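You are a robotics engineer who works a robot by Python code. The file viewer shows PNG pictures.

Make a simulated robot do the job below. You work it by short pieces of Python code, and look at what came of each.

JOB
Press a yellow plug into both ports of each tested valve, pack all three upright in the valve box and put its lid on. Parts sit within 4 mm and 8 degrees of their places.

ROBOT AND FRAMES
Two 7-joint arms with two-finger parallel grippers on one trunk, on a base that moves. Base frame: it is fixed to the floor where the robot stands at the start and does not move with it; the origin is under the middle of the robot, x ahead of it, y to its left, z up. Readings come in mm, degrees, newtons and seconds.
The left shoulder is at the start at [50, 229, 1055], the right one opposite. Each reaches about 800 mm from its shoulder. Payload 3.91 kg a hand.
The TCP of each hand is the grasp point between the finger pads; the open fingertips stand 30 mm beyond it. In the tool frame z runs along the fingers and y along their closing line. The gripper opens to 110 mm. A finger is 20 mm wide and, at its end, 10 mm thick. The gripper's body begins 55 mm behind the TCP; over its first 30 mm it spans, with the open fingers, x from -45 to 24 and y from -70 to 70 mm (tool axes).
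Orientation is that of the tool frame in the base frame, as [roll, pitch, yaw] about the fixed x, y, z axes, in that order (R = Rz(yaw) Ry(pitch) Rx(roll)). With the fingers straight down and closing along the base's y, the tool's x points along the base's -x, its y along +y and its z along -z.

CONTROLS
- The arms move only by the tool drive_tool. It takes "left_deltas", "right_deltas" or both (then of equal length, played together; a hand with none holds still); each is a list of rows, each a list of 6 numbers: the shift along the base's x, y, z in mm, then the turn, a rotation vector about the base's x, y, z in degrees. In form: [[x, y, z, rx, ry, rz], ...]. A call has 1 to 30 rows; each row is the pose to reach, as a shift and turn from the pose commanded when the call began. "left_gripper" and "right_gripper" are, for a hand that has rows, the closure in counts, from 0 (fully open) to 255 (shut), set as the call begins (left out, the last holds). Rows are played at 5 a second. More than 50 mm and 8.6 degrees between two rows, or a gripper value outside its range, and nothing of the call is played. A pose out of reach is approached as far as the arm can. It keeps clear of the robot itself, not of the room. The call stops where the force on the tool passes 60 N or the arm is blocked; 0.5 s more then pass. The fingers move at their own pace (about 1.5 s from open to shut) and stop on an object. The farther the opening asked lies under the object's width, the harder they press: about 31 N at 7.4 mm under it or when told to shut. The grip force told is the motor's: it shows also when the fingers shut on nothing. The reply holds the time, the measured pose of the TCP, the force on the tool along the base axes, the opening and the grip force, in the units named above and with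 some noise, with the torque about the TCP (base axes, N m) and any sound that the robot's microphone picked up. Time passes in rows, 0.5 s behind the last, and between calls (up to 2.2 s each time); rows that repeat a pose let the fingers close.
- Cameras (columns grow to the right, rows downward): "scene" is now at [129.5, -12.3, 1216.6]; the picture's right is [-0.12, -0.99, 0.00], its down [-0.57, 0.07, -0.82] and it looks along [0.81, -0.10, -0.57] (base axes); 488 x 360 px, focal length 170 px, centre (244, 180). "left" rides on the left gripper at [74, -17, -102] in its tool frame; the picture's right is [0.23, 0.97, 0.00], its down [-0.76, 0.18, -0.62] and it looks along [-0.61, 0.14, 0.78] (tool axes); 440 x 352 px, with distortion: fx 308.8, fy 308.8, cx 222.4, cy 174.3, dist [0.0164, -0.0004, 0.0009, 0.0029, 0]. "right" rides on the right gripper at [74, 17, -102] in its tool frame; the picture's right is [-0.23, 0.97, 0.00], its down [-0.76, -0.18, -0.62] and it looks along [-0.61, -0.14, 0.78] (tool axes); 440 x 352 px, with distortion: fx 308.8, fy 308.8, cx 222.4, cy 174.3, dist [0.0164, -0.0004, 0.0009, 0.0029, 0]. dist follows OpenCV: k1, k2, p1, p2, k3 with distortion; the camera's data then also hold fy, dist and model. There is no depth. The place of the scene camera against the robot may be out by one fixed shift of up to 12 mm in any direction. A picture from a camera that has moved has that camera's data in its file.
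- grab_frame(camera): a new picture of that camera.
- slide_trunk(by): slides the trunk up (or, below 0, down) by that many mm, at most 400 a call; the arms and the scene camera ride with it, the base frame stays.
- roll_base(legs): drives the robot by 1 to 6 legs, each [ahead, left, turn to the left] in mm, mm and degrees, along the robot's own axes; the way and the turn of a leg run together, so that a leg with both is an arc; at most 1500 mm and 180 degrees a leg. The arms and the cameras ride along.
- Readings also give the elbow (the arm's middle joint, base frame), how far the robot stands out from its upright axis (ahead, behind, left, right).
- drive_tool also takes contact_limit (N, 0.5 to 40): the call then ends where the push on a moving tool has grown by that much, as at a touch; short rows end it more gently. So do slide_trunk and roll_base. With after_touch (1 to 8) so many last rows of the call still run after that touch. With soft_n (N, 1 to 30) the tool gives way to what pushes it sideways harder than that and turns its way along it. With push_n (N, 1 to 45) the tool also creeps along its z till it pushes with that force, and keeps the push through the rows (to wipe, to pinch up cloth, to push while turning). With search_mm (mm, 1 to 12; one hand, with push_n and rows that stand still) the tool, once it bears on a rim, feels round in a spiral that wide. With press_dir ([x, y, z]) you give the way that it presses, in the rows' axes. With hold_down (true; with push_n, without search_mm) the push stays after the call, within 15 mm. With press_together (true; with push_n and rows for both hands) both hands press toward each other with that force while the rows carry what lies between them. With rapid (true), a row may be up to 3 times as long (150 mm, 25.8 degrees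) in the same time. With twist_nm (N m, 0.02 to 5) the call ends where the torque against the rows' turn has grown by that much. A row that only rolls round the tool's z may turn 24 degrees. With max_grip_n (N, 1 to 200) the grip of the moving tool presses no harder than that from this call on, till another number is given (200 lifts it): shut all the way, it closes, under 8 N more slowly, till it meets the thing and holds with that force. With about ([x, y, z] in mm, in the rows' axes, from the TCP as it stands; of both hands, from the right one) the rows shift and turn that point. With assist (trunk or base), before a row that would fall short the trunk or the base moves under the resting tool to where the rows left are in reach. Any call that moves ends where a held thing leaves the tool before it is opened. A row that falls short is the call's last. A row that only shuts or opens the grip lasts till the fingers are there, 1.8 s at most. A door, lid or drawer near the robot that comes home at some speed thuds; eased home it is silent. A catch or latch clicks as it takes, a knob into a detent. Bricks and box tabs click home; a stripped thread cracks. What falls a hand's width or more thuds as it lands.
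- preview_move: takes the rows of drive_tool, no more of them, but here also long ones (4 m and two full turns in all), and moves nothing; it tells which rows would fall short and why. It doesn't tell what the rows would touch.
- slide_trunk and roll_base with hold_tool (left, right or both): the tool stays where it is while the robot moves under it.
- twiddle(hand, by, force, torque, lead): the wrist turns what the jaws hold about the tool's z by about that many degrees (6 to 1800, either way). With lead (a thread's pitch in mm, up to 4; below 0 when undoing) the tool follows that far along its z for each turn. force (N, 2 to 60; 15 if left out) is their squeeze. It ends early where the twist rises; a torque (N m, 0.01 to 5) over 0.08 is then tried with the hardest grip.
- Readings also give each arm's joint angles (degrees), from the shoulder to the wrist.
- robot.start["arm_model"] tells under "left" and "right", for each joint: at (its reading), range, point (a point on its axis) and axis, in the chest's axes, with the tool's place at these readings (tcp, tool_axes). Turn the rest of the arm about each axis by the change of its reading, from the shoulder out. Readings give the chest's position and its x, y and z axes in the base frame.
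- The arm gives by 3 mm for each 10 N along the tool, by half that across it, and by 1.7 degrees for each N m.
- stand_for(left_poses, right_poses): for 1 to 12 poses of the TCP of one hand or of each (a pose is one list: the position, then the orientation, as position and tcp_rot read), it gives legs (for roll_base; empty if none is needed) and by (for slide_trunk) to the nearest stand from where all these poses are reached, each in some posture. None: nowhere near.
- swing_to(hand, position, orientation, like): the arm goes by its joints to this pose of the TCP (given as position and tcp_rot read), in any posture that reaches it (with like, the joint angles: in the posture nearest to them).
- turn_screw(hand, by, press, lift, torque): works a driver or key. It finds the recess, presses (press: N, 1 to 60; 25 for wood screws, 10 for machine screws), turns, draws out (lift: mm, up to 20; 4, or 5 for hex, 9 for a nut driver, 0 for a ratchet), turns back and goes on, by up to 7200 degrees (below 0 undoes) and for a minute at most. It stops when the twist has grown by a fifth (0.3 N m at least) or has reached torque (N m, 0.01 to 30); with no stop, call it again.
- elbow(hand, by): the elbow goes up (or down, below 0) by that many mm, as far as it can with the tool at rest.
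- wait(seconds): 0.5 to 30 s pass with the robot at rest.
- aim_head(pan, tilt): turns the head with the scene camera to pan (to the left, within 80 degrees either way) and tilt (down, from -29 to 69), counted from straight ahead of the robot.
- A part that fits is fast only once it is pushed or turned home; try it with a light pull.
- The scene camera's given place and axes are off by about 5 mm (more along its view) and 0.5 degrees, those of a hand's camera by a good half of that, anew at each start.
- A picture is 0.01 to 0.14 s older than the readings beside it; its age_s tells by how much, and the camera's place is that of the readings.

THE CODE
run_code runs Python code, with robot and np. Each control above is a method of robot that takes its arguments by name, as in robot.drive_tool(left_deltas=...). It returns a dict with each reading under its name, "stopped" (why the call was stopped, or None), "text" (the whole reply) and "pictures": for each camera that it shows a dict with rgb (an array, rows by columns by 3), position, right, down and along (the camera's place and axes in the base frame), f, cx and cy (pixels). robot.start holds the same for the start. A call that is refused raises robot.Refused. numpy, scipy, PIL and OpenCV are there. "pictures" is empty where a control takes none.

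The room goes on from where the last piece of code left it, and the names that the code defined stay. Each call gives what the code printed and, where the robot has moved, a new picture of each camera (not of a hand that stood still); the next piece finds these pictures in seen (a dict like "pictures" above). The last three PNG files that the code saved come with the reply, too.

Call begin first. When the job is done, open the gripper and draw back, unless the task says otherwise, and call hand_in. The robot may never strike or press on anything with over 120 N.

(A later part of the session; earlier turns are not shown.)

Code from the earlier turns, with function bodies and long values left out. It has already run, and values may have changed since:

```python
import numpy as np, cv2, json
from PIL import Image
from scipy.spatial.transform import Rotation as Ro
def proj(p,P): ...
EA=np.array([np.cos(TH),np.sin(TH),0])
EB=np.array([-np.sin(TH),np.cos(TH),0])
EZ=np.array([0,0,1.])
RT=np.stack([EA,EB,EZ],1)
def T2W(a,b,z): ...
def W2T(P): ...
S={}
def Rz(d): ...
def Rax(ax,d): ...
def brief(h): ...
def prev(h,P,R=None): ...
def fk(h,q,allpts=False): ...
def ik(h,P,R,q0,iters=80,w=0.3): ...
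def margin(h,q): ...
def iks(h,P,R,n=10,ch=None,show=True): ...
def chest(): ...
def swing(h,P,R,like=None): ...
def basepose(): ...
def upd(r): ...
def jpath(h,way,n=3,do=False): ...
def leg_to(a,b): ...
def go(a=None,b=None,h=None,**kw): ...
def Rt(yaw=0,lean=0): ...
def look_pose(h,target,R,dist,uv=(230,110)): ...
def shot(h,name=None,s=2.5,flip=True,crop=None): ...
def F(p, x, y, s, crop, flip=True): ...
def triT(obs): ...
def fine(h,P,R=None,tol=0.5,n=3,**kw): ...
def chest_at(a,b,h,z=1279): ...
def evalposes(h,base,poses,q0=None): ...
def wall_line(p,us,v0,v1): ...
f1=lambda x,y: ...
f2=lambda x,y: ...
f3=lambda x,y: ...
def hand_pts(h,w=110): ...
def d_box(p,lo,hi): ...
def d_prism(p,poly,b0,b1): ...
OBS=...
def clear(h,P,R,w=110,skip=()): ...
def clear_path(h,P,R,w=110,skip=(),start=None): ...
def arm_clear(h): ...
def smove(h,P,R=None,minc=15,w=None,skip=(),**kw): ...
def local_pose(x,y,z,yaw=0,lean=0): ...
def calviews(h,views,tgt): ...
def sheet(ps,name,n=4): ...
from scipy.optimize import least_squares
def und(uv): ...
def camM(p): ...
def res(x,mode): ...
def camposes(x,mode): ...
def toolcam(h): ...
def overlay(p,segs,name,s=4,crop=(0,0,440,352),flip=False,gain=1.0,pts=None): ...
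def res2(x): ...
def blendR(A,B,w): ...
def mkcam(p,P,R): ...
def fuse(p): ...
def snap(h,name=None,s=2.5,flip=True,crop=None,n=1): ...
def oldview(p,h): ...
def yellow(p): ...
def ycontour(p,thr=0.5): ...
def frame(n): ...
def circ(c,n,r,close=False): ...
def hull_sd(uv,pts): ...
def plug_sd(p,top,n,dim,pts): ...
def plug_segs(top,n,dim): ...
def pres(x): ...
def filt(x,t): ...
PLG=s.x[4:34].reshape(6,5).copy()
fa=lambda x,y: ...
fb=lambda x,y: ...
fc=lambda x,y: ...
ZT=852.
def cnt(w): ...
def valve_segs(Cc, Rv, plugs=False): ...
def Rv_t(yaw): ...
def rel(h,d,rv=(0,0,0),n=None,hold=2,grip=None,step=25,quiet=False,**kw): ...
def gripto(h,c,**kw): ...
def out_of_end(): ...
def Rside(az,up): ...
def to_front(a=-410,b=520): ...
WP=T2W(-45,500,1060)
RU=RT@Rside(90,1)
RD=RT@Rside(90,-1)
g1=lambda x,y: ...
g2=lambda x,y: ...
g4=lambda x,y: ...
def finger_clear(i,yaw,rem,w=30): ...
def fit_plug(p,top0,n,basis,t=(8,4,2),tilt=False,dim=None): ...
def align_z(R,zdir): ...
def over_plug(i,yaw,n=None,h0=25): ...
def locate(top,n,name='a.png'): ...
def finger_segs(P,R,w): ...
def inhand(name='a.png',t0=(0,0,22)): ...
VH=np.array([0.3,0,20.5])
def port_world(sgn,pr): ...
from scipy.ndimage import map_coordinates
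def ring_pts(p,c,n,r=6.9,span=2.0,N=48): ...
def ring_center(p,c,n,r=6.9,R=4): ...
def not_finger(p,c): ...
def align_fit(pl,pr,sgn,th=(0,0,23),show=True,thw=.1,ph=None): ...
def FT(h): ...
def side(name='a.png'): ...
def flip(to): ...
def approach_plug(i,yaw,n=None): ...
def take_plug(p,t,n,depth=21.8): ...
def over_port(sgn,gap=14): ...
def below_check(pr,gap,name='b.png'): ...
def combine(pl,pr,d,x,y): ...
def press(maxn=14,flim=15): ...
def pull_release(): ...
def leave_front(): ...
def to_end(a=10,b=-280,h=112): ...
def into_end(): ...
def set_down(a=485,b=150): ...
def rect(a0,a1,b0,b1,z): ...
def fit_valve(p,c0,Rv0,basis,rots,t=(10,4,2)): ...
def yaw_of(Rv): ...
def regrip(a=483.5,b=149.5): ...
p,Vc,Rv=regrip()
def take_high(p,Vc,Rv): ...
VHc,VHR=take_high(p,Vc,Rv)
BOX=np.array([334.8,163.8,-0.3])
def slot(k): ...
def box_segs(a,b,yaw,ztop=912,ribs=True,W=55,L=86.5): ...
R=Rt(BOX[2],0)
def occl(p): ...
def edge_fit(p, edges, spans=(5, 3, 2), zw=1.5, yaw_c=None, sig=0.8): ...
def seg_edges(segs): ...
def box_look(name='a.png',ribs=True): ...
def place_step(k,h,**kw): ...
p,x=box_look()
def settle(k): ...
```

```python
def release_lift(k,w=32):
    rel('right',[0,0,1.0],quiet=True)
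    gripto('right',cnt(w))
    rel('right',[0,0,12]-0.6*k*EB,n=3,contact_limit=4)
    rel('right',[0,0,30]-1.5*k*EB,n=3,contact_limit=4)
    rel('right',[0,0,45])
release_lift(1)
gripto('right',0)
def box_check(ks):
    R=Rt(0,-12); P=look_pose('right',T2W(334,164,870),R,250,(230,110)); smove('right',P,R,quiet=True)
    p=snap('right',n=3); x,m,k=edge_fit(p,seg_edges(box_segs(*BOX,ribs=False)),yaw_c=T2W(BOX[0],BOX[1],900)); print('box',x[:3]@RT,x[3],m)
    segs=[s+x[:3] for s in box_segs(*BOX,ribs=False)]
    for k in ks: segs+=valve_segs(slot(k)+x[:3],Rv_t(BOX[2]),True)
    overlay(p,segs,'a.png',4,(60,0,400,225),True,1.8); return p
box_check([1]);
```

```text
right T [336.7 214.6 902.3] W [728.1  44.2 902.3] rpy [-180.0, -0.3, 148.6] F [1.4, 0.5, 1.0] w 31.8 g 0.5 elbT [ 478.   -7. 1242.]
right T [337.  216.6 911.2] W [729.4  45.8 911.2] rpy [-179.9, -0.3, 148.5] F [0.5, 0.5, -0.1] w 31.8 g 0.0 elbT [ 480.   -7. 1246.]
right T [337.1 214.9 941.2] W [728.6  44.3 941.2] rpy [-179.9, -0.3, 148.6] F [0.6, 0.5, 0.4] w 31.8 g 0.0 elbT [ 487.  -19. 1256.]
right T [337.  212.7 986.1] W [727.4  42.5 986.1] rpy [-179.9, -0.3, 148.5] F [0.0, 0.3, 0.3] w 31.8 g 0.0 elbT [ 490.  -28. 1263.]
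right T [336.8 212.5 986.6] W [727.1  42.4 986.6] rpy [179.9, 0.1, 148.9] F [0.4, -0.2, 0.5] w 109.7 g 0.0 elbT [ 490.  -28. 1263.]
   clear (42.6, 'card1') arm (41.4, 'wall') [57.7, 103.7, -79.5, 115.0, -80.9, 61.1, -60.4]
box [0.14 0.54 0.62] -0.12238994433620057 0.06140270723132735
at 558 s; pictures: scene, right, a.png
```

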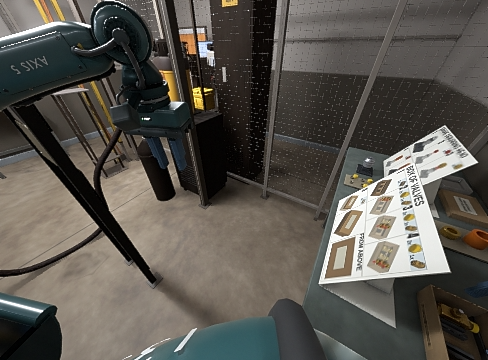

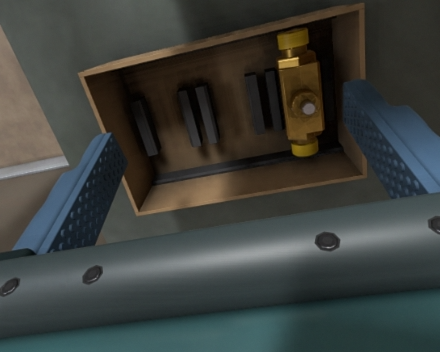

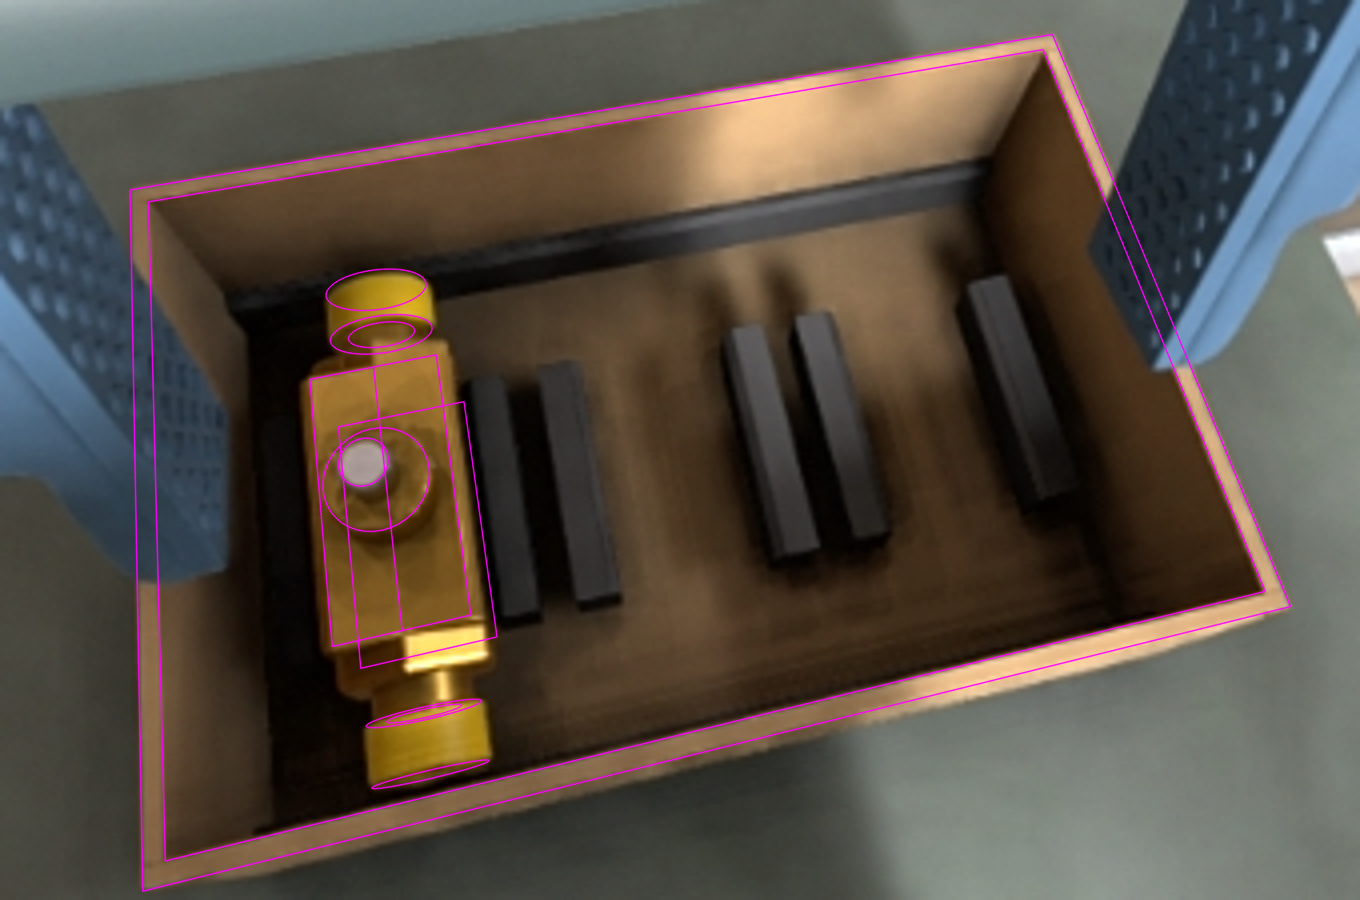

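```python
smove('right',T2W(420,260,1010),Rt(-25,0),quiet=True)
smove('right',T2W(490,328,960),Rt(-50,0),grip=cnt(60),hold=3)
p=snap('right',n=3); overlay(p,valve_segs(T2W(502,316,ZT+15),Rv_t(-50)),'a.png',6,(130,20,320,190),True,1.5); print(W2T(p['P']))
```

```text
clear (52.0, 'box') arm (63.5, 'wall') [57.4, 92.4, -70.5, 87.5, -87.5, 77.0, -48.1]
right T [490.9 330.3 957.7] W [919.8  64.3 957.7] rpy [180.0, 0.6, 99.0] F [-0.1, 0.0, 0.4] w 60.3 g 0.1 elbT [ 444.   41. 1220.]
  off by [ 1.9  1.5 -2.3]
   clear (29.9, 'wall') arm (59.4, 'wall') [62.0, 75.6, -75.6, 49.8, -87.3, 76.1, -44.8]
[491.71 329.65 957.23]
at 562 s; pictures: scene, right, a.png
```

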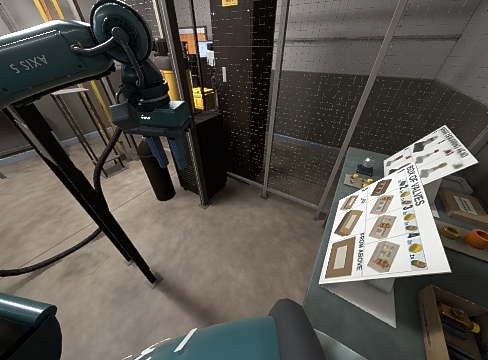

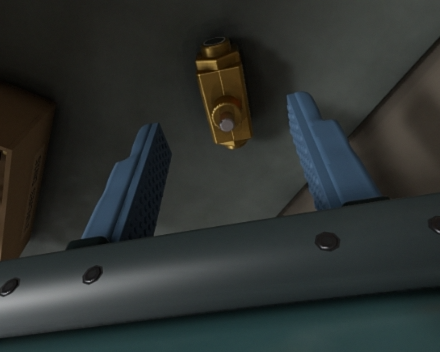

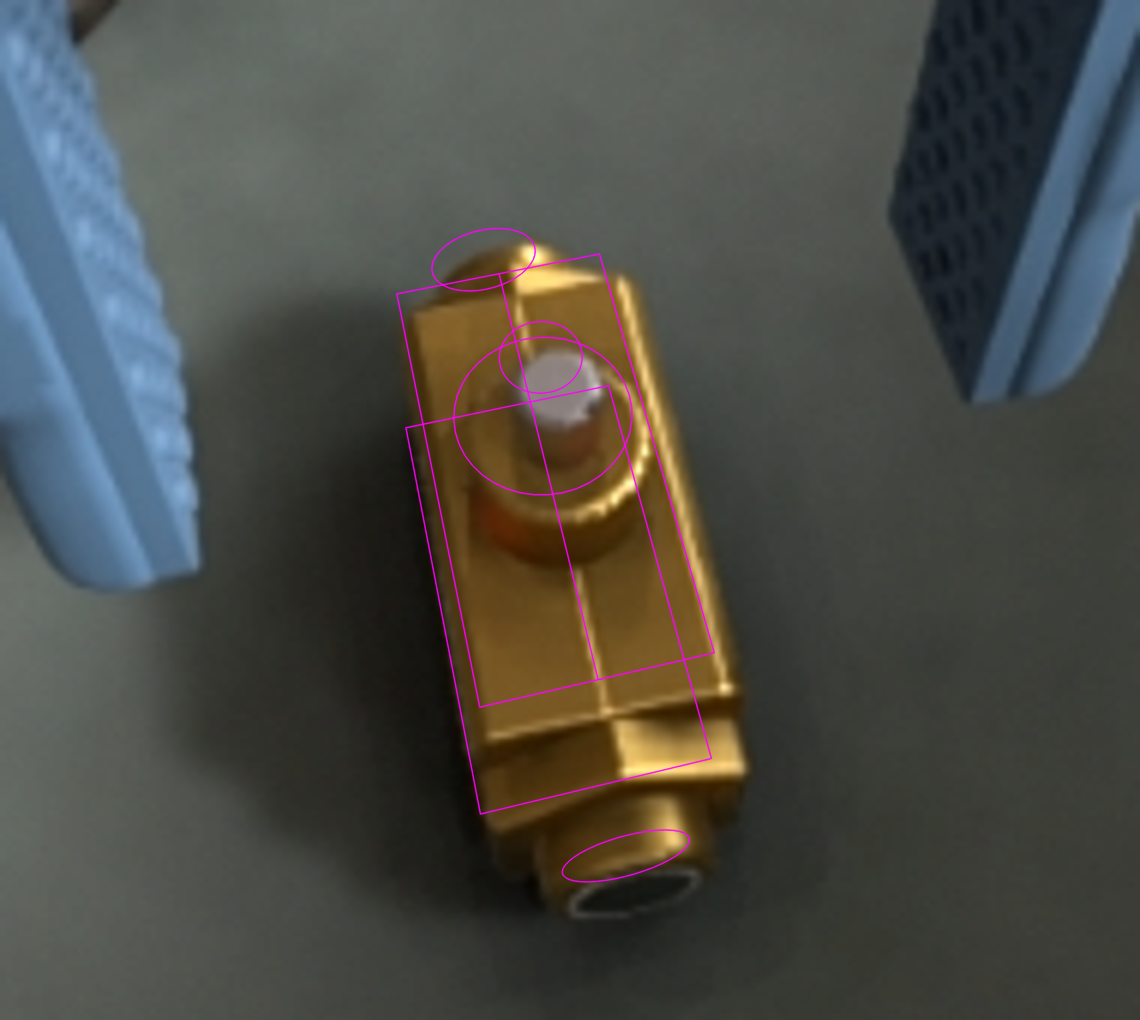

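```python
def valve_from_pts(p,pts,crop,s,c0,y0):
    M=np.array([(0,0,36),(-24.2,0,15),(24.2,0,15),(-36.5,0,0)],float); uv=np.array([F(p,x,y,s,crop)[1:] for x,y in pts])
    f=lambda x:(proj(p,T2W(x[0],x[1],ZT+15)+M@Rv_t(x[2]).T)-uv).ravel()
    r=least_squares(f,[*c0,y0]); print(r.x,r.fun.round(1)); return T2W(r.x[0],r.x[1],ZT+15),r.x[2]
Vc,Vy=valve_from_pts(p,[(560,386),(606,713),(518,293),(634,893)],(130,20,320,190),6,(502,316),-50)
def take_low(Vc,Vy):
    global VH
    smove('right',Vc+[0,0,62],Rt(Vy,0),minc=10,quiet=True,hold=2)
    p=snap('right',n=2); overlay(p,valve_segs(Vc,Rv_t(Vy)),'a.png',6,(130,0,300,170),True,1.5); print(W2T(p['P']))
    r=rel('right',Vc+[0,0,20.5]-p['P'],contact_limit=6); assert not r['stopped']
    gripto('right',255); rel('right',[0,0,80])
    p=snap('right',n=3); tc=toolcam('right'); tc['rgb']=p['rgb']
    overlay(tc,valve_segs(VH,np.diag([-1.,1,-1])),'b.png',5,(140,20,300,220),True,1.4); return tc
tc=take_low(Vc,Vy)
```

```text
[499.04 318.05 -51.72] [ 0.4  0.2 -0.4  0.  -0.2 -0.4  0.2  0.2]
  off by [-0.  -1.1  3. ]
   clear (20.6, 'wall') arm (50.1, 'wall') [57.1, 76.3, -76.3, 50.2, -84.0, 71.0, -44.5]
[500.23 317.66 931.63]
right T [496.7 317.9 887. ] W [918.4  50.7 887. ] rpy [179.8, 0.0, 97.6] F [-0.4, 0.1, 0.1] w 60.3 g 0.1 elbT [ 436.   46. 1194.]
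right T [496.7 317.9 887. ] W [918.5  50.7 887. ] rpy [179.8, 0.1, 97.6] F [1.1, -1.2, 0.6] w 28.0 g 31.1 elbT [ 436.   46. 1194.]
right T [499.  318.4 966.7] W [920.7  50.  966.7] rpy [179.8, 0.1, 97.6] F [0.7, -0.3, -5.1] w 28.0 g 31.1 elbT [ 455.   28. 1227.]
at 569 s; pictures: scene, right, a.png, b.png
```

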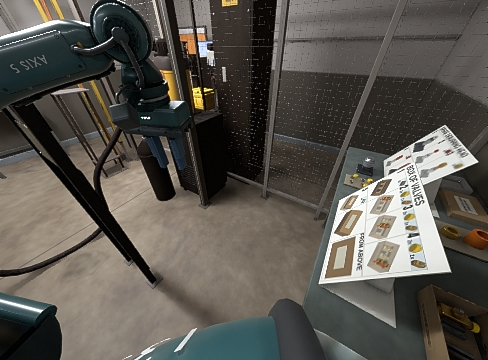

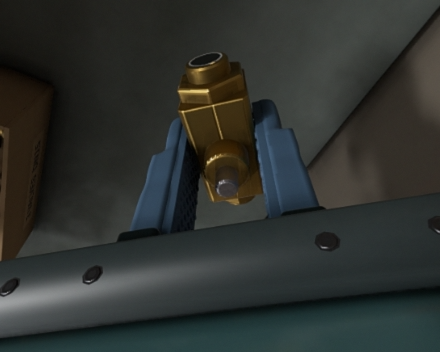

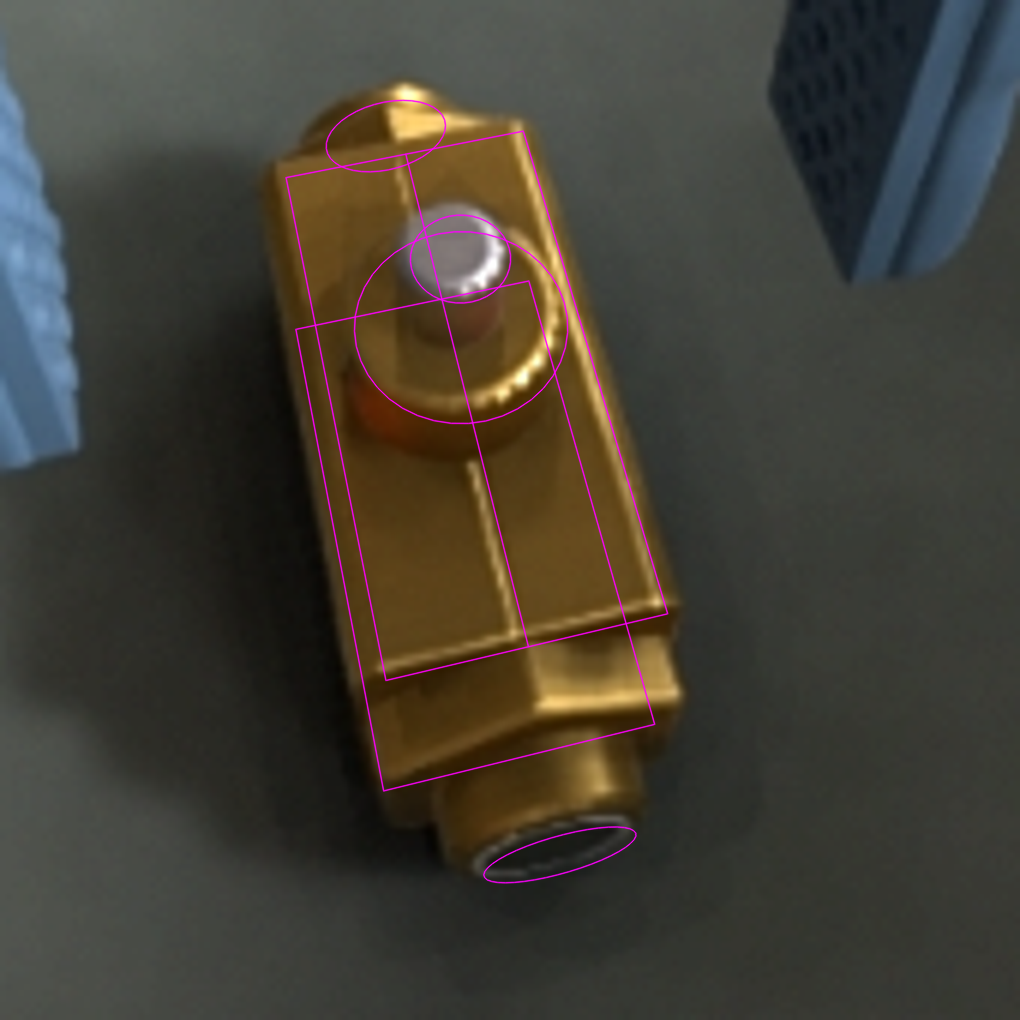

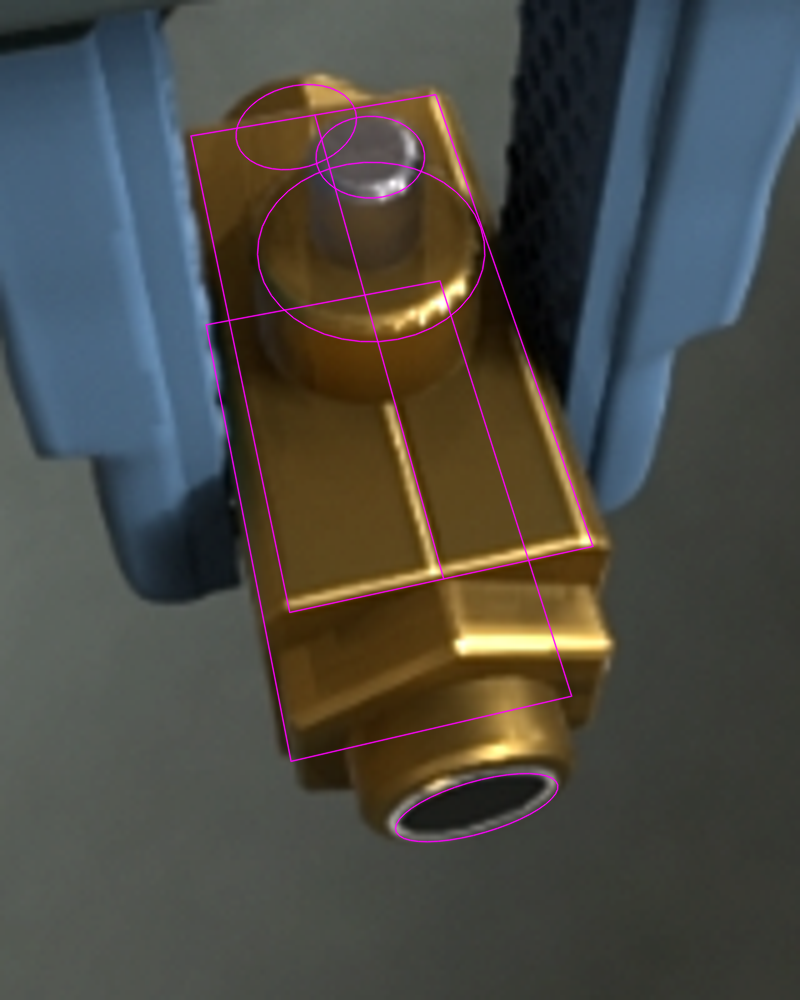

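```python
VH=np.array([-0.05,0.1,20.3])
smove('right',T2W(420,260,1020),Rt(-10,0),quiet=True)
def out_of_end():
    smove('right',T2W(345,220,1150),Rt(60,0),quiet=True)
    smove('right',T2W(230,230,1230),Rt(90,0),quiet=True)
    smove('right',*local_pose(420,-200,1230,0,5),quiet=True)
out_of_end(); to_front()
smove('right',T2W(-30,400,1160),Rt(-45,0),quiet=True)
smove('right',WP,RU)
for i,yaws in((2,(118,28)),(3,(84,-6)),(4,(52,)),(5,(48,20,0,-30))):
    n=np.r_[PLG[i,3:]/100,1];n/=np.linalg.norm(n)
    for y in yaws:
        R=align_z(Rt(y,0),-n); P=PLG[i,:3]+22*n; print(i,y,clear('left',P,R,31,('plugs','table')),clear('left',P,R,31,('plugs',))); evalposes('left',(-410,520,0),[('',P,R)])
```

```text
clear (25.5, 'wall') arm (59.7, 'wall') [60.5, 93.0, -71.2, 88.4, -88.0, 79.4, -62.5]
   clear (86.0, 'box') arm (57.7, 'wall') [68.3, 94.1, -55.1, 104.7, -85.1, 102.4, -116.4]
   clear (81.5, 'card1') arm (112.4, 'wall') [100.1, 73.6, -72.9, 103.3, -80.2, 115.6, -125.6]
  off by [-3.1  2.1 -2.2]
   clear (79.2, 'card1') arm (183.4, 'card1') [103.7, 48.2, -78.0, 109.1, -78.3, 105.0, -116.9]
base [-346.1 -282.2  112.2] [-111.3, -32.8, 81.1] [461.0, 295.0, 530.0, 513.0]
base [-345.9 -283.8   -1.3] [-113.6, -34.7, -32.0] [461.0, 295.0, 530.0, 513.0]
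base [-398.7  547.7   -1.5] [267.8, 708.1, -32.5] [461.0, 295.0, 529.0, 513.0]
base [-410.2  518.1    0.1] [246.5, 687.1, -30.7] [461.0, 295.0, 530.0, 513.0]
  off by [-1.5  2.8 -1. ]
   clear (158.3, 'card1') arm (256.0, 'card1') [99.5, 38.4, -84.6, 116.4, -78.3, 96.9, -55.8]
right T [ -44.9  498.2 1061.4] W [ 546.3  483.5 1061.4] rpy [-165.0, -89.6, 44.2] F [-0.4, 0.3, -4.8] w 28.0 g 30.9 elbT [-228.   73. 1087.]
   clear (76.7, 'card1') arm (107.6, 'card1') [34.2, 48.0, -60.8, 112.0, -35.4, 34.7, -93.0]
2 118 (15.9, 'deburr') (15.9, 'deburr')
    [ 69.  42. -92.  80. -98.  74. -24.] m 41 elb [-133.  943. 1192.]
2 28 (18.4, 'deburr') (18.4, 'deburr')
    [  70.   42.  -93.   80.  -97.   73. -114.] m 42 elb [-133.  943. 1193.]
3 84 (24.4, 'deburr') (16.9, 'table')
    [  69.   38.  -92.   74. -106.   65.  -56.] m 50 elb [-121.  926. 1188.]
3 -6 (17.8, 'deburr') (17.8, 'deburr')
    [  73.   38.  -98.   74. -103.   62. -146.] m 26 elb [-116.  925. 1201.]
4 52 (11.6, 'card1') (11.6, 'card1')
    [ 73.  20. -98.  56. -94.  81. -91.] m 34 elb [ -76.  839. 1192.]
5 48 (-18.4, 'card2') (-18.4, 'card2')
    none 3
5 20 (7.8, 'card2') (7.8, 'card2')
    none 3
5 0 (15.8, 'card2') (15.6, 'table')
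    none 53
5 -30 (-8.2, 'card2') (-8.2, 'card2')
    none 4
at 602 s; pictures: scene, right, left
```

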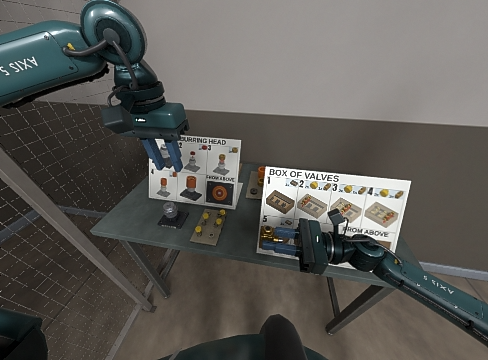

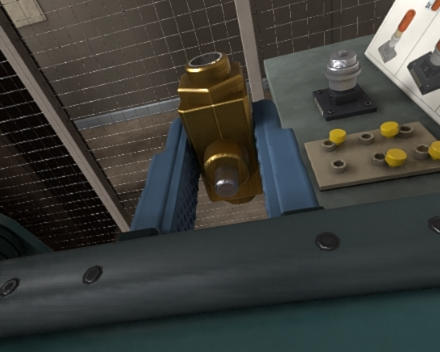

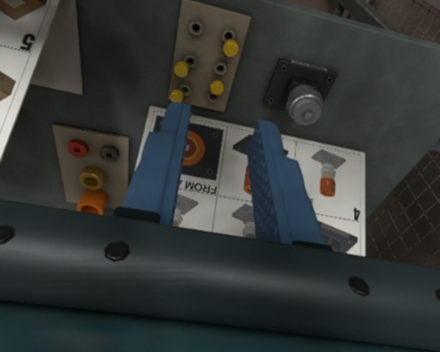

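```python
pl=snap('left');pr=snap('right')
print(triT([(pl,309,112),(pr,343,55)]))
p,t,n=approach_plug(2,115)
```

```text
(array([120.1, 899.6, 933.6]), np.float64(0.6))
   clear (50.5, 'deburr') arm (186.2, 'card1') [91.2, 46.4, -104.4, 89.5, -84.1, 78.5, -23.1]
left T [ 85.3 769.3 938.5] W [797.2 649.3 938.5] rpy [174.2, -0.3, -95.8] F [0.1, 0.7, -0.3] w 30.4 g 0.1 elbT [-125.  947. 1228.]
  off by [ 2.1 -2.   2.9]
   clear (40.2, 'deburr') arm (144.3, 'deburr') [84.3, 43.6, -105.5, 83.6, -86.5, 72.4, -25.9]
plug [ 78.62 767.54 880.84] [ 0.89 -0.05] 0.42 115 in tool [-1.38  1.08 59.06]
left T [ 82.2 769.5 916.7] W [794.7 651.1 916.7] rpy [174.2, -0.3, -95.8] F [-0.5, 0.5, -0.1] w 30.4 g 0.1 elbT [-123.  943. 1220.]
plug [ 78.44 767.6  880.84] [-0.18  0.06] 0.42 127 in tool [ 0.26  0.92 36.25]
at 610 s; pictures: scene, right, left, a.png
```

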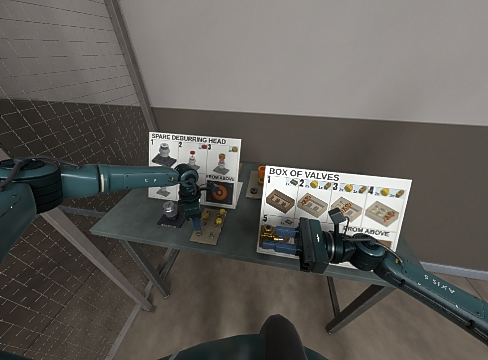

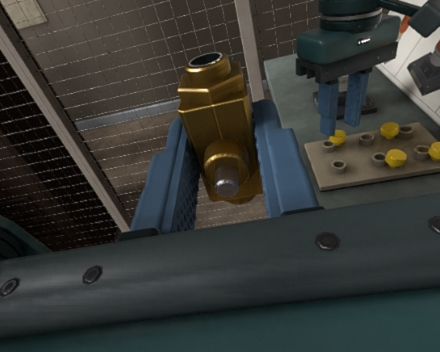

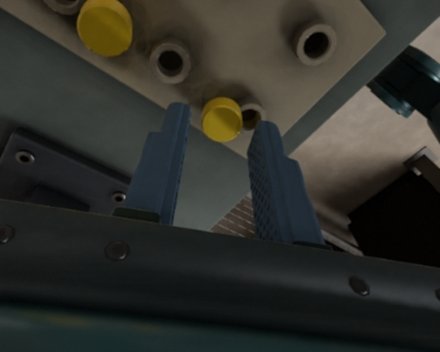

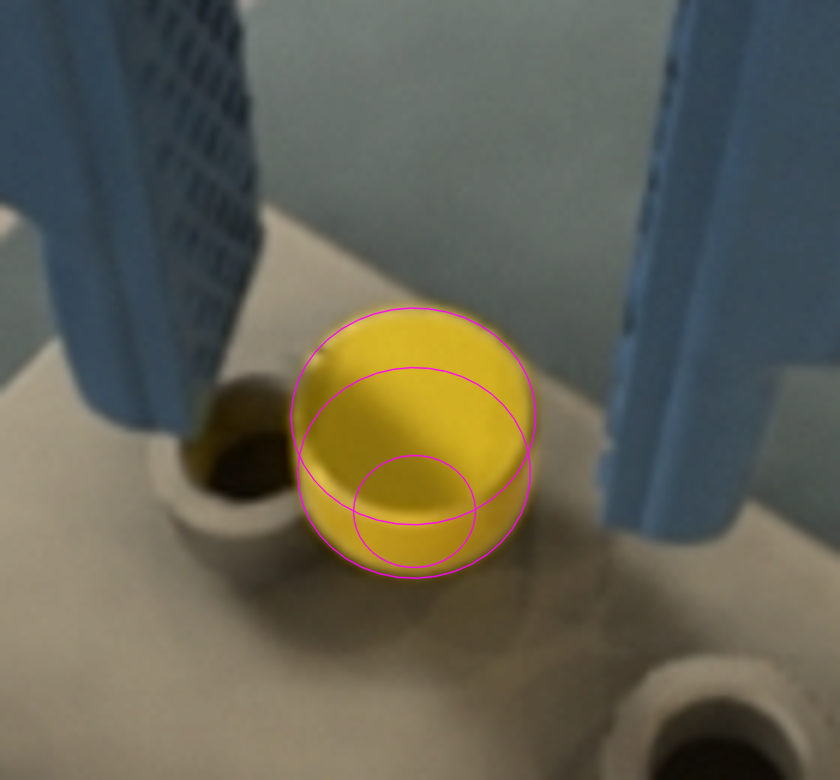

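```python
OBS['deburr']=lambda p:d_box(p,(90,860,852),(160,935,936))
p,th=take_plug(p,t,n,22.2)
pl,pr=over_port(1,11)
d,n,ax=align_fit(pl,pr,1,th=(0,0,23),thw=.3)
```

```text
left T [ 79.9 768.4 901.5] W [792.2 651.3 901.5] rpy [174.2, -0.3, -95.8] F [-0.3, 0.7, -0.9] w 30.4 g 0.2 elbT [-123.  942. 1212.]
left T [ 80.1 768.7 901.3] W [792.5 651.4 901.3] rpy [174.1, -0.3, -96.0] F [0.7, 0.0, 0.8] w 19.4 g 31.2 elbT [-123.  942. 1212.]
left T [ 79.  771.9 940.8] W [793.2 654.8 940.8] rpy [174.1, -0.3, -96.0] F [-0.8, -0.3, 1.0] w 19.4 g 31.1 elbT [-126.  952. 1228.]
in hand [-1.43  0.   23.15] [-1.43  1.15] 0.19782031202097983 106
  off by [ 3.4 -2.6  0.5]
   clear (26.6, 'plugs') arm (218.6, 'card1') [98.6, 47.4, -96.0, 109.0, -84.2, 88.5, -119.2]
[ -43.96  518.35 1097.56] [0. 0. 1.]
   clear (137.0, 'card1') arm (301.6, 'card1') [109.8, 21.7, -86.2, 106.4, -69.3, 95.1, -93.8]
left T [ -44.5  517.  1150.5] W [ 556.3  499.5 1150.5] rpy [-179.9, 0.2, 149.1] F [0.7, 0.2, 0.3] w 19.4 g 30.8 elbT [ -67.  817. 1340.]
   clear (182.2, 'card1') arm (258.7, 'card1') [105.2, 16.4, -91.3, 106.1, -75.3, 88.8, -90.7]
plug in hand [ 0.55  0.73 21.19] lean deg (a,b) [-5.37  7.46] port in hand [35.6  -0.1  23.08] r 6.38 npts [32, 48] res 0.17
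port - tip (a,b,z) [ -1.25   4.47 -12.81]
at 623 s; pictures: scene, left, b.png, a.png
```

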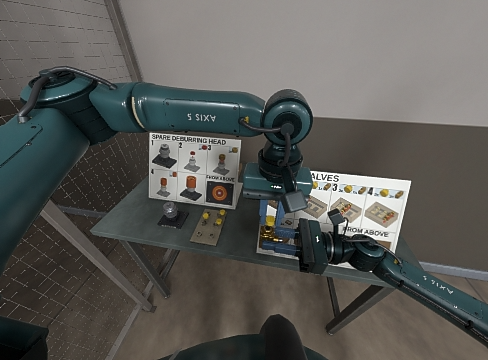

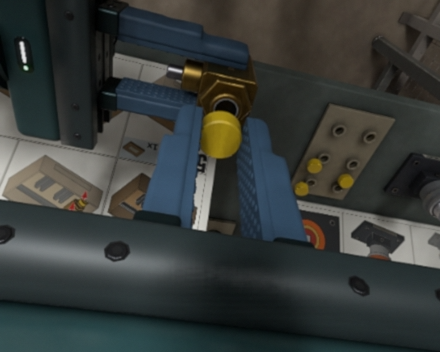

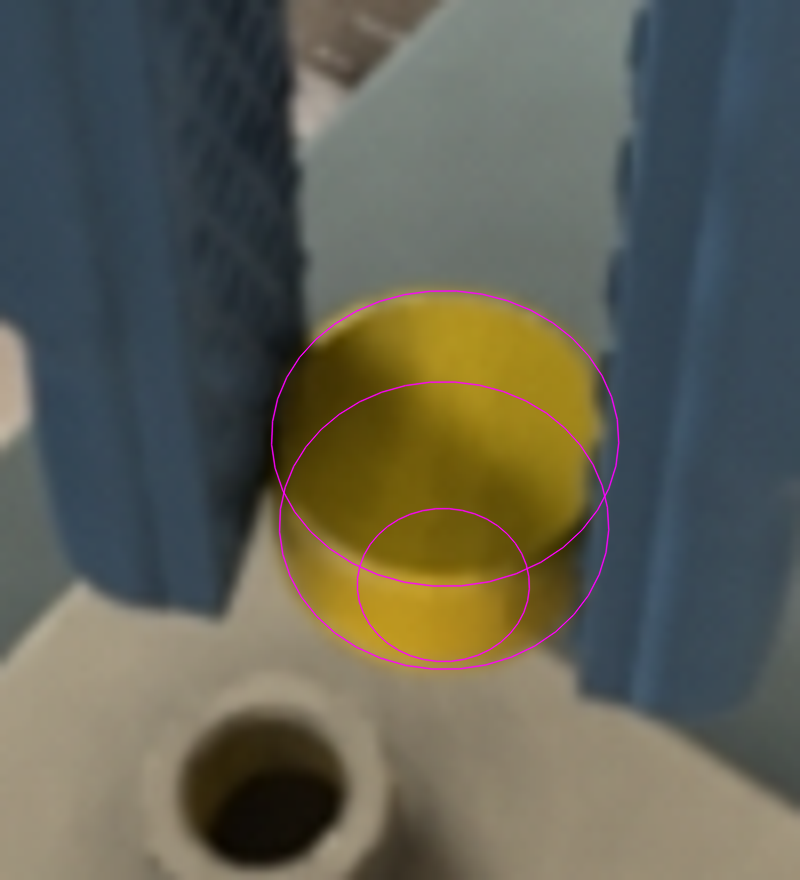

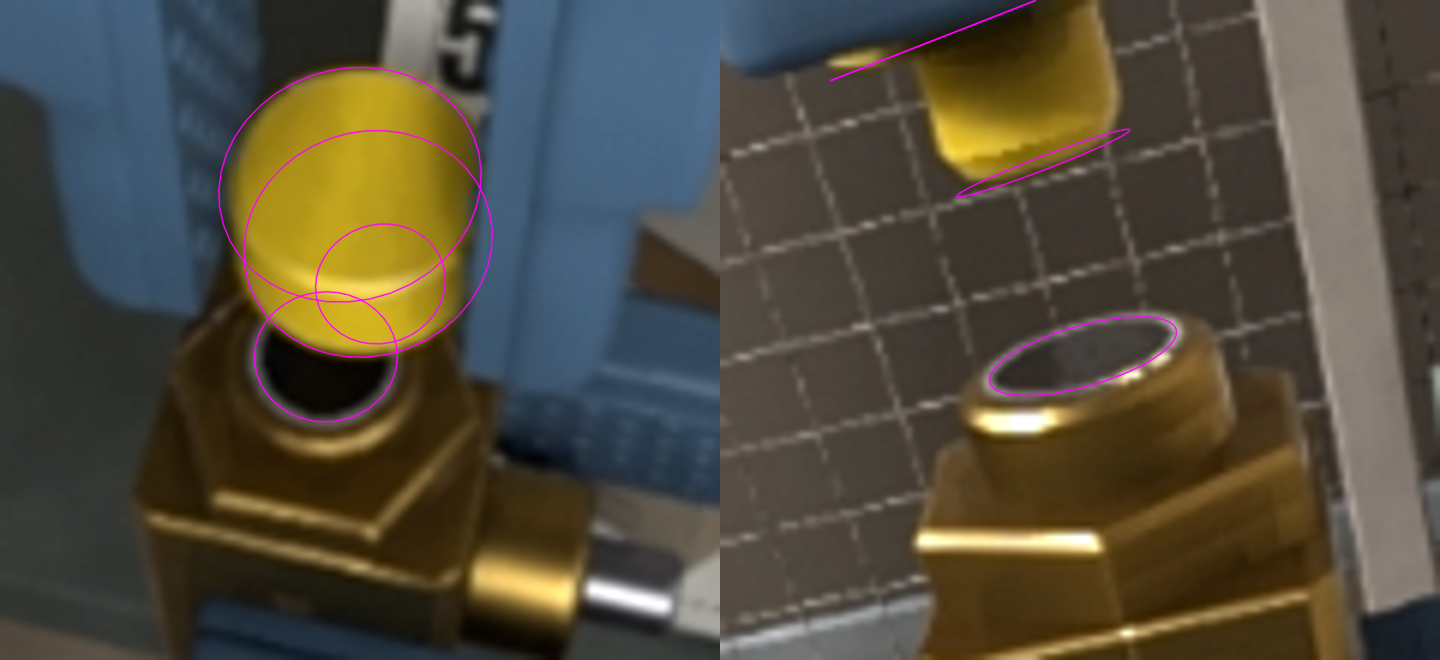

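```python
def align_fit(pl,pr,sgn,th=(0,0,23),show=True,thw=.3,lean=None):
    pw,ax=port_world(sgn,pr); ax=ax/np.linalg.norm(ax)
    top0=pl['P']+pl['R']@np.array(th,float); n0=-pl['R'][:,2]
    use=[pl,pr] if sgn>0 else [pl]
    rp=[ring_pts(p,ring_center(p,pw,ax,6.3),ax,6.3,span=1.3) for p in use]
    c0=[not_finger(p,ycontour(p)) for p in use]
    dm=np.array([10.15,10.0,5.7,8.0])
    def un(x):
        q=dict(pr); q['position']=pr['position']+x[9:12]
        return top0+pl['R']@np.array([x[0],0,x[2]]),n0+(x[3] if lean is None else lean)*pl['R'][:,0]/57.3,pw+x[5:8],6.3,[pl,q][:len(use)]
    x=np.zeros(12); rob=lambda e,s:np.sign(e)*s*np.sqrt(np.log1p((e/s)**2))
    for tt in(9,4,1.5):
        top,n,c,r,ps=un(x); cs=[cc[np.abs(plug_sd(p,top,n,dm,cc))<tt] for p,cc in zip(ps,c0)]; sc=max(.4,tt/4)
        def f(x):
            top,n,c,r,ps=un(x)
            return np.concatenate([rob(plug_sd(p,top,n,dm,cc),sc)*.6 for p,cc in zip(ps,cs)]+[rob(hull_sd(proj(p,circ(c,ax,r)),k),sc) for p,k in zip(ps,rp) if len(k)]+[x[0:3]*[thw,1,thw],x[3:5]*[.15,1],(x[5:8]-x[9:12])*.6,[x[8]],x[9:12]*.2])
        s=least_squares(f,x); x=s.x
    top,n,c,r,ps=un(x); n/=np.linalg.norm(n); tip=top-18*n
    print('plug in hand',pl['R'].T@(top-pl['P']),'lean in hand',round(x[3],1),'lean (a,b)',np.degrees((n-ax)@RT)[:2],'port in hand',pr['R'].T@(c-pr['P']-x[9:12]),'npts',[len(k) for k in rp],'res',np.median(abs(s.fun)).round(2))
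    print('port - tip (a,b,z)',(c-tip)@RT)
    if show:
        segs=plug_segs(top,n,dm)+[circ(c,ax,r,1)]
        ims=[overlay(ps[0],segs,None,6,(160,60,280,170),True,1.3)]
        if sgn>0: ims.append(overlay(ps[1],segs,None,6,(145,0,265,110),False,1.3))
        Image.fromarray(np.hstack(ims)).save('a.png')
    return c-tip,n,ax
d,n,ax=align_fit(pl,pr,1)
rel('left',d+ax*6.5)
pl=snap('left',n=2);pr=snap('right',n=2)
d,n,ax=align_fit(pl,pr,1)
```

```text
plug in hand [-0.27 -0.   21.86] lean in hand 1.4 lean (a,b) [-1.73  0.06] port in hand [36.43  0.24 20.37] npts [32, 48] res 0.13
port - tip (a,b,z) [ -0.57   3.02 -12.94]
left T [ -46.2  518.8 1143. ] W [ 555.8  501.9 1143. ] rpy [-179.9, 0.1, 149.1] F [0.7, -0.4, -0.6] w 19.4 g 31.4 elbT [ -68.  823. 1339.]
plug in hand [-0.37  0.   21.53] lean in hand -1.1 lean (a,b) [0.76 0.01] port in hand [36.46  0.22 20.3 ] npts [19, 47] res 0.14
port - tip (a,b,z) [ 1.37  0.1  -4.9 ]
at 625 s; pictures: scene, left, a.png
```

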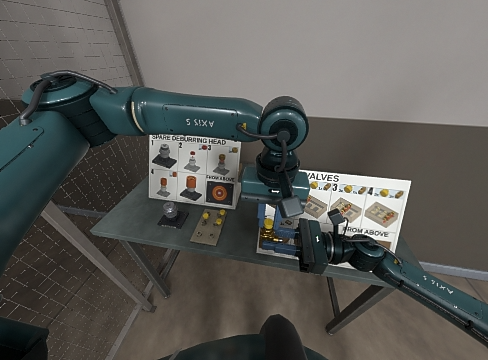

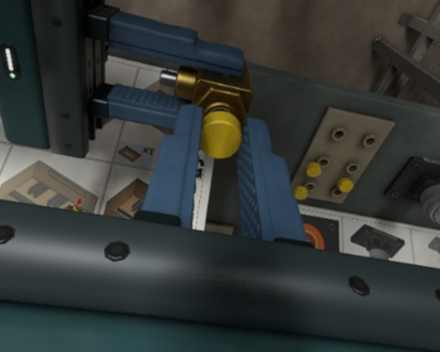

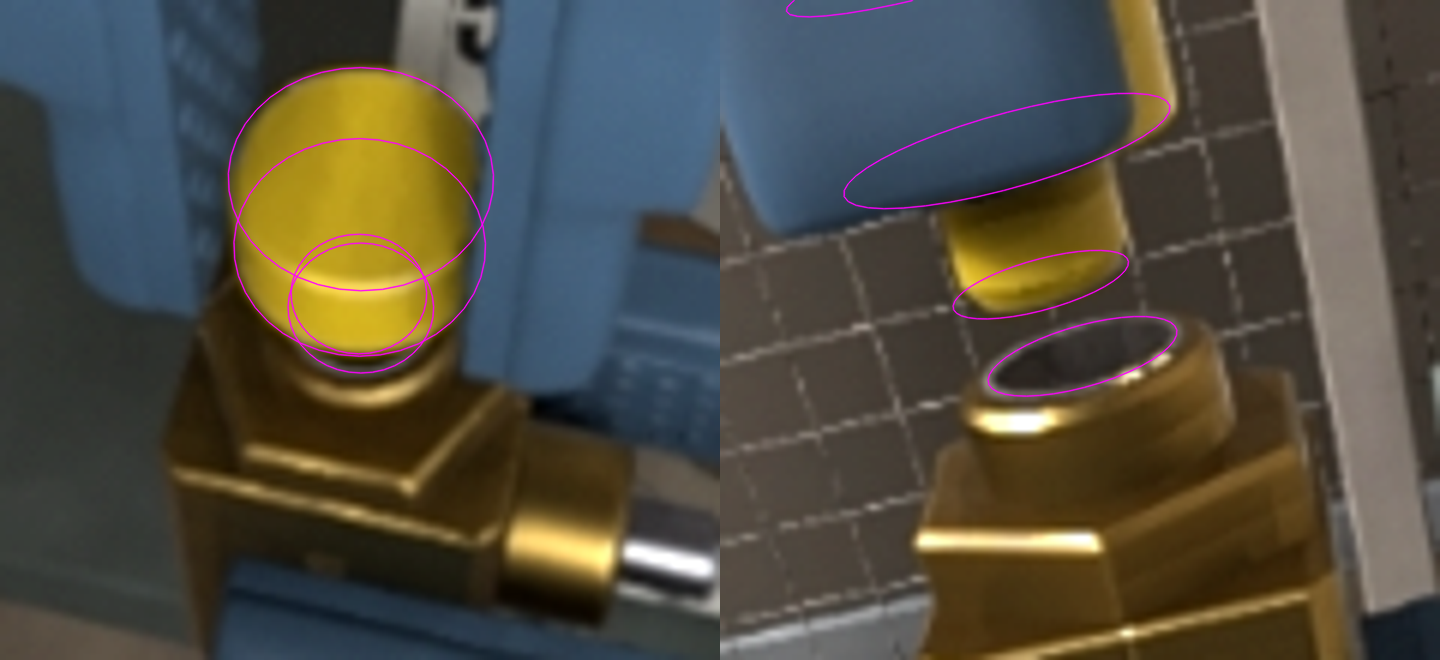

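```python
rel('left',d+ax*2-0.2*EA)
def both(name='a.png'):
    pl=snap('left',n=2);pr=snap('right',n=2); pw,ax=port_world(1,pr)
    Image.fromarray(np.hstack([overlay(pl,[],None,6,(160,60,280,170),True,1.3),overlay(pr,[[pw,pw+ax*15],circ(pw+ax*3,ax,5.7,1)],None,6,(145,0,265,110),False,1.3)])).save(name); return pl,pr
both();
```

```text
left T [ -44.9  519.8 1138.7] W [ 557.4  502.1 1138.7] rpy [-179.9, 0.1, 149.1] F [0.3, 1.2, 0.1] w 19.4 g 30.9 elbT [ -66.  820. 1334.]
at 626 s; pictures: scene, left, a.png
```

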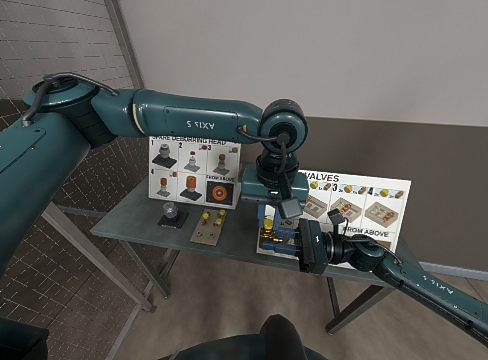

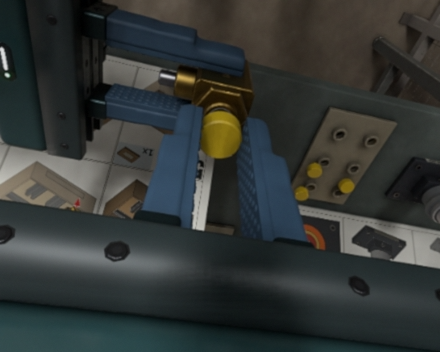

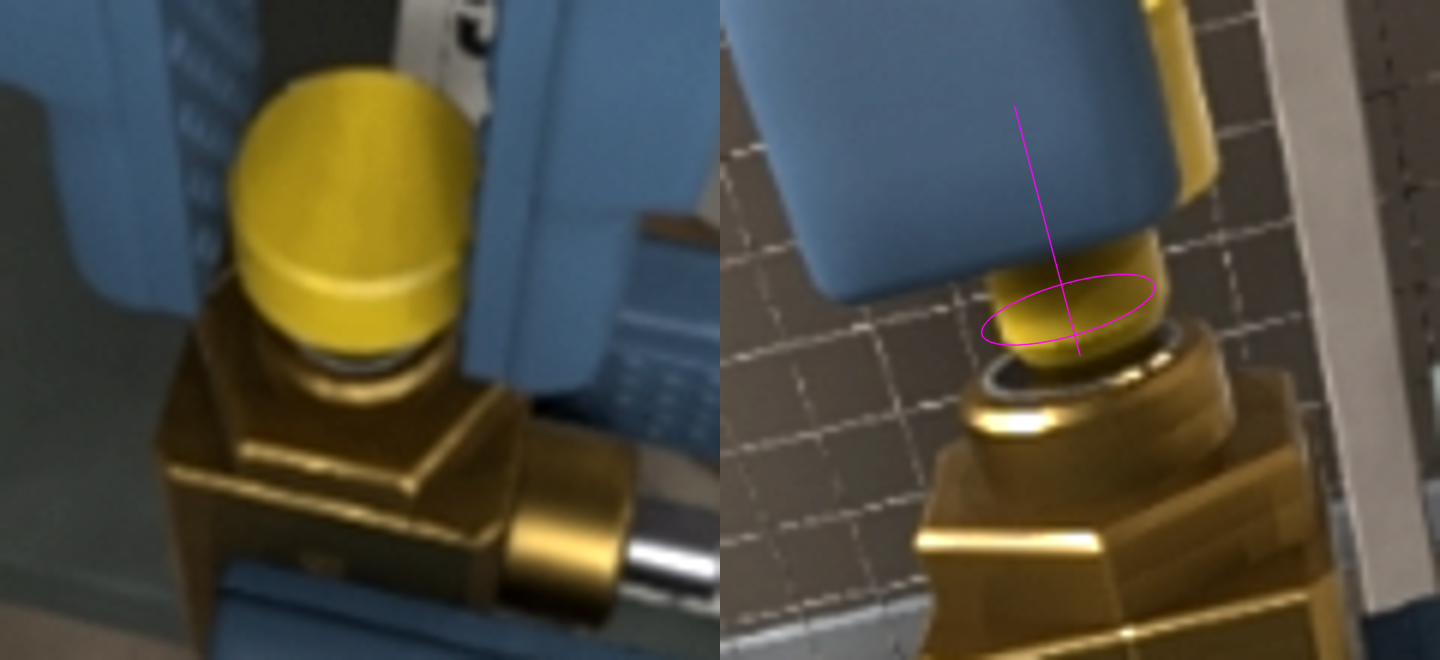

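```python
rel('left',-0.5*EA-1*EZ,quiet=True)
ok=press(); print(ok)
if ok: pull_release()
side();
```

```text
2 [-0.3 -0.8  2.4] [ 1.1  0.8 -6.9] 19.4
4 [-1.8 -0.6  3.7] [ 1.5 -0.  -8.5] 19.4
6 [-0.3 -0.3  5.1] [ 0.4 -0.1 -9.4] 19.4
8 [-1.2  0.   7.1] [  1.5  -0.2 -12.1] 19.4
  >> heard: snap
10 [-1.7  1.8  7.4] [  1.5  -0.8 -10.7] 19.4
12 [-0.9  0.   7.3] [  1.   -0.1 -12.6] 19.4
14 [-1.1  1.1  8.3] [  1.3   0.1 -12.9] 19.4
16 [-2.  -0.4 12.4] [  1.6  -0.2 -17.7] 19.4
18 [-2.9  0.5 15.8] [  2.4  -0.7 -21.9] 19.4
True
pull [ 1.3 -1.4 -3.1] [-1.2  0.6 -0.8]
push [-0.   0.8  7.9]
left T [ -44.3  519.9 1130. ] W [ 558.   501.9 1130. ] rpy [-179.8, 0.1, 149.2] F [0.1, 0.3, 0.5] w 31.5 g 0.0 elbT [ -68.  820. 1330.]
left T [ -43.4  519.4 1168.8] W [ 558.5  501.  1168.8] rpy [-179.8, 0.1, 149.2] F [-0.5, 0.1, 0.1] w 31.5 g 0.1 elbT [ -71.  820. 1348.]
at 644 s; pictures: scene, left, a.png
```

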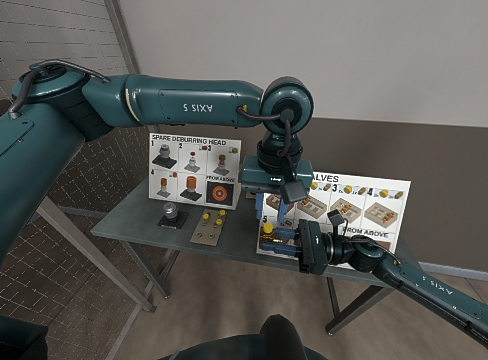

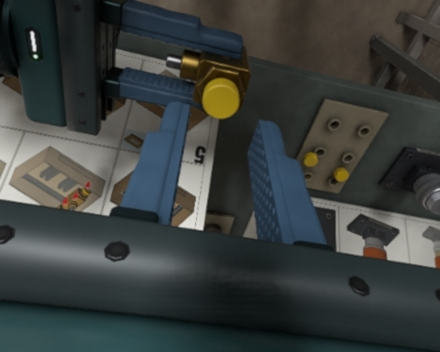

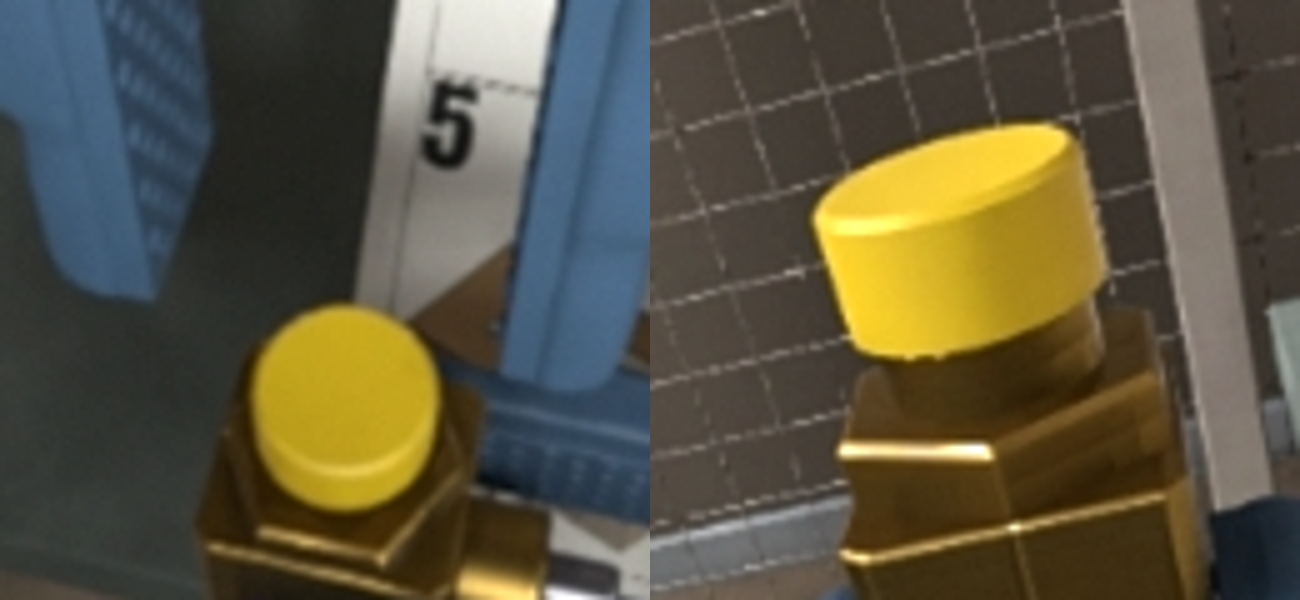

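```python
smove('left',T2W(0,700,1170),Rt(0,0),quiet=True)
flip(RD)
p,t,n=approach_plug(3,84)
```

```text
off by [ 2.6  3.4 -0.1]
   clear (174.6, 'card1') arm (276.7, 'card1') [104.5, 47.8, -90.1, 111.9, -76.9, 96.0, -115.4]
   clear (39.1, 'card1') arm (106.4, 'card1') [50.3, 51.1, -81.5, 111.5, -10.7, 30.2, -24.0]
right T [ -43.1  499.5 1059.4] W [ 548.5  483.7 1059.4] rpy [134.1, 89.8, -166.7] F [0.0, -0.8, -4.7] w 28.0 g 31.2 elbT [-162.   65. 1181.]
   clear (37.5, 'card1') arm (104.6, 'card1') [68.2, 50.8, -103.5, 111.4, 16.4, 31.0, 43.7]
  off by [-4.2 -0.4  0.4]
   clear (75.5, 'plugs') arm (171.6, 'card1') [87.6, 43.2, -100.0, 84.8, -94.6, 71.9, -53.4]
left T [133.9 763.4 934.2] W [836.  619.3 934.2] rpy [-172.2, -0.5, -126.8] F [0.1, -0.8, 0.0] w 31.5 g 0.1 elbT [-115.  936. 1222.]
   clear (49.5, 'table') arm (153.0, 'deburr') [81.9, 41.1, -103.3, 80.9, -97.8, 64.1, -53.1]
plug [142.25 762.43 880.27] [0.5  0.52] 0.32 116 in tool [ 0.01 -0.22 54.83]
left T [137.3 763.9 916.6] W [839.1 618.  916.6] rpy [-172.1, -0.5, -126.8] F [-0.6, -0.4, 0.6] w 31.5 g 0.1 elbT [-115.  934. 1212.]
plug [142.43 761.58 880.27] [ 0.18 -0.85] 0.2 125 in tool [ 0.77  0.51 37.47]
at 658 s; pictures: scene, right, left, a.png
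```

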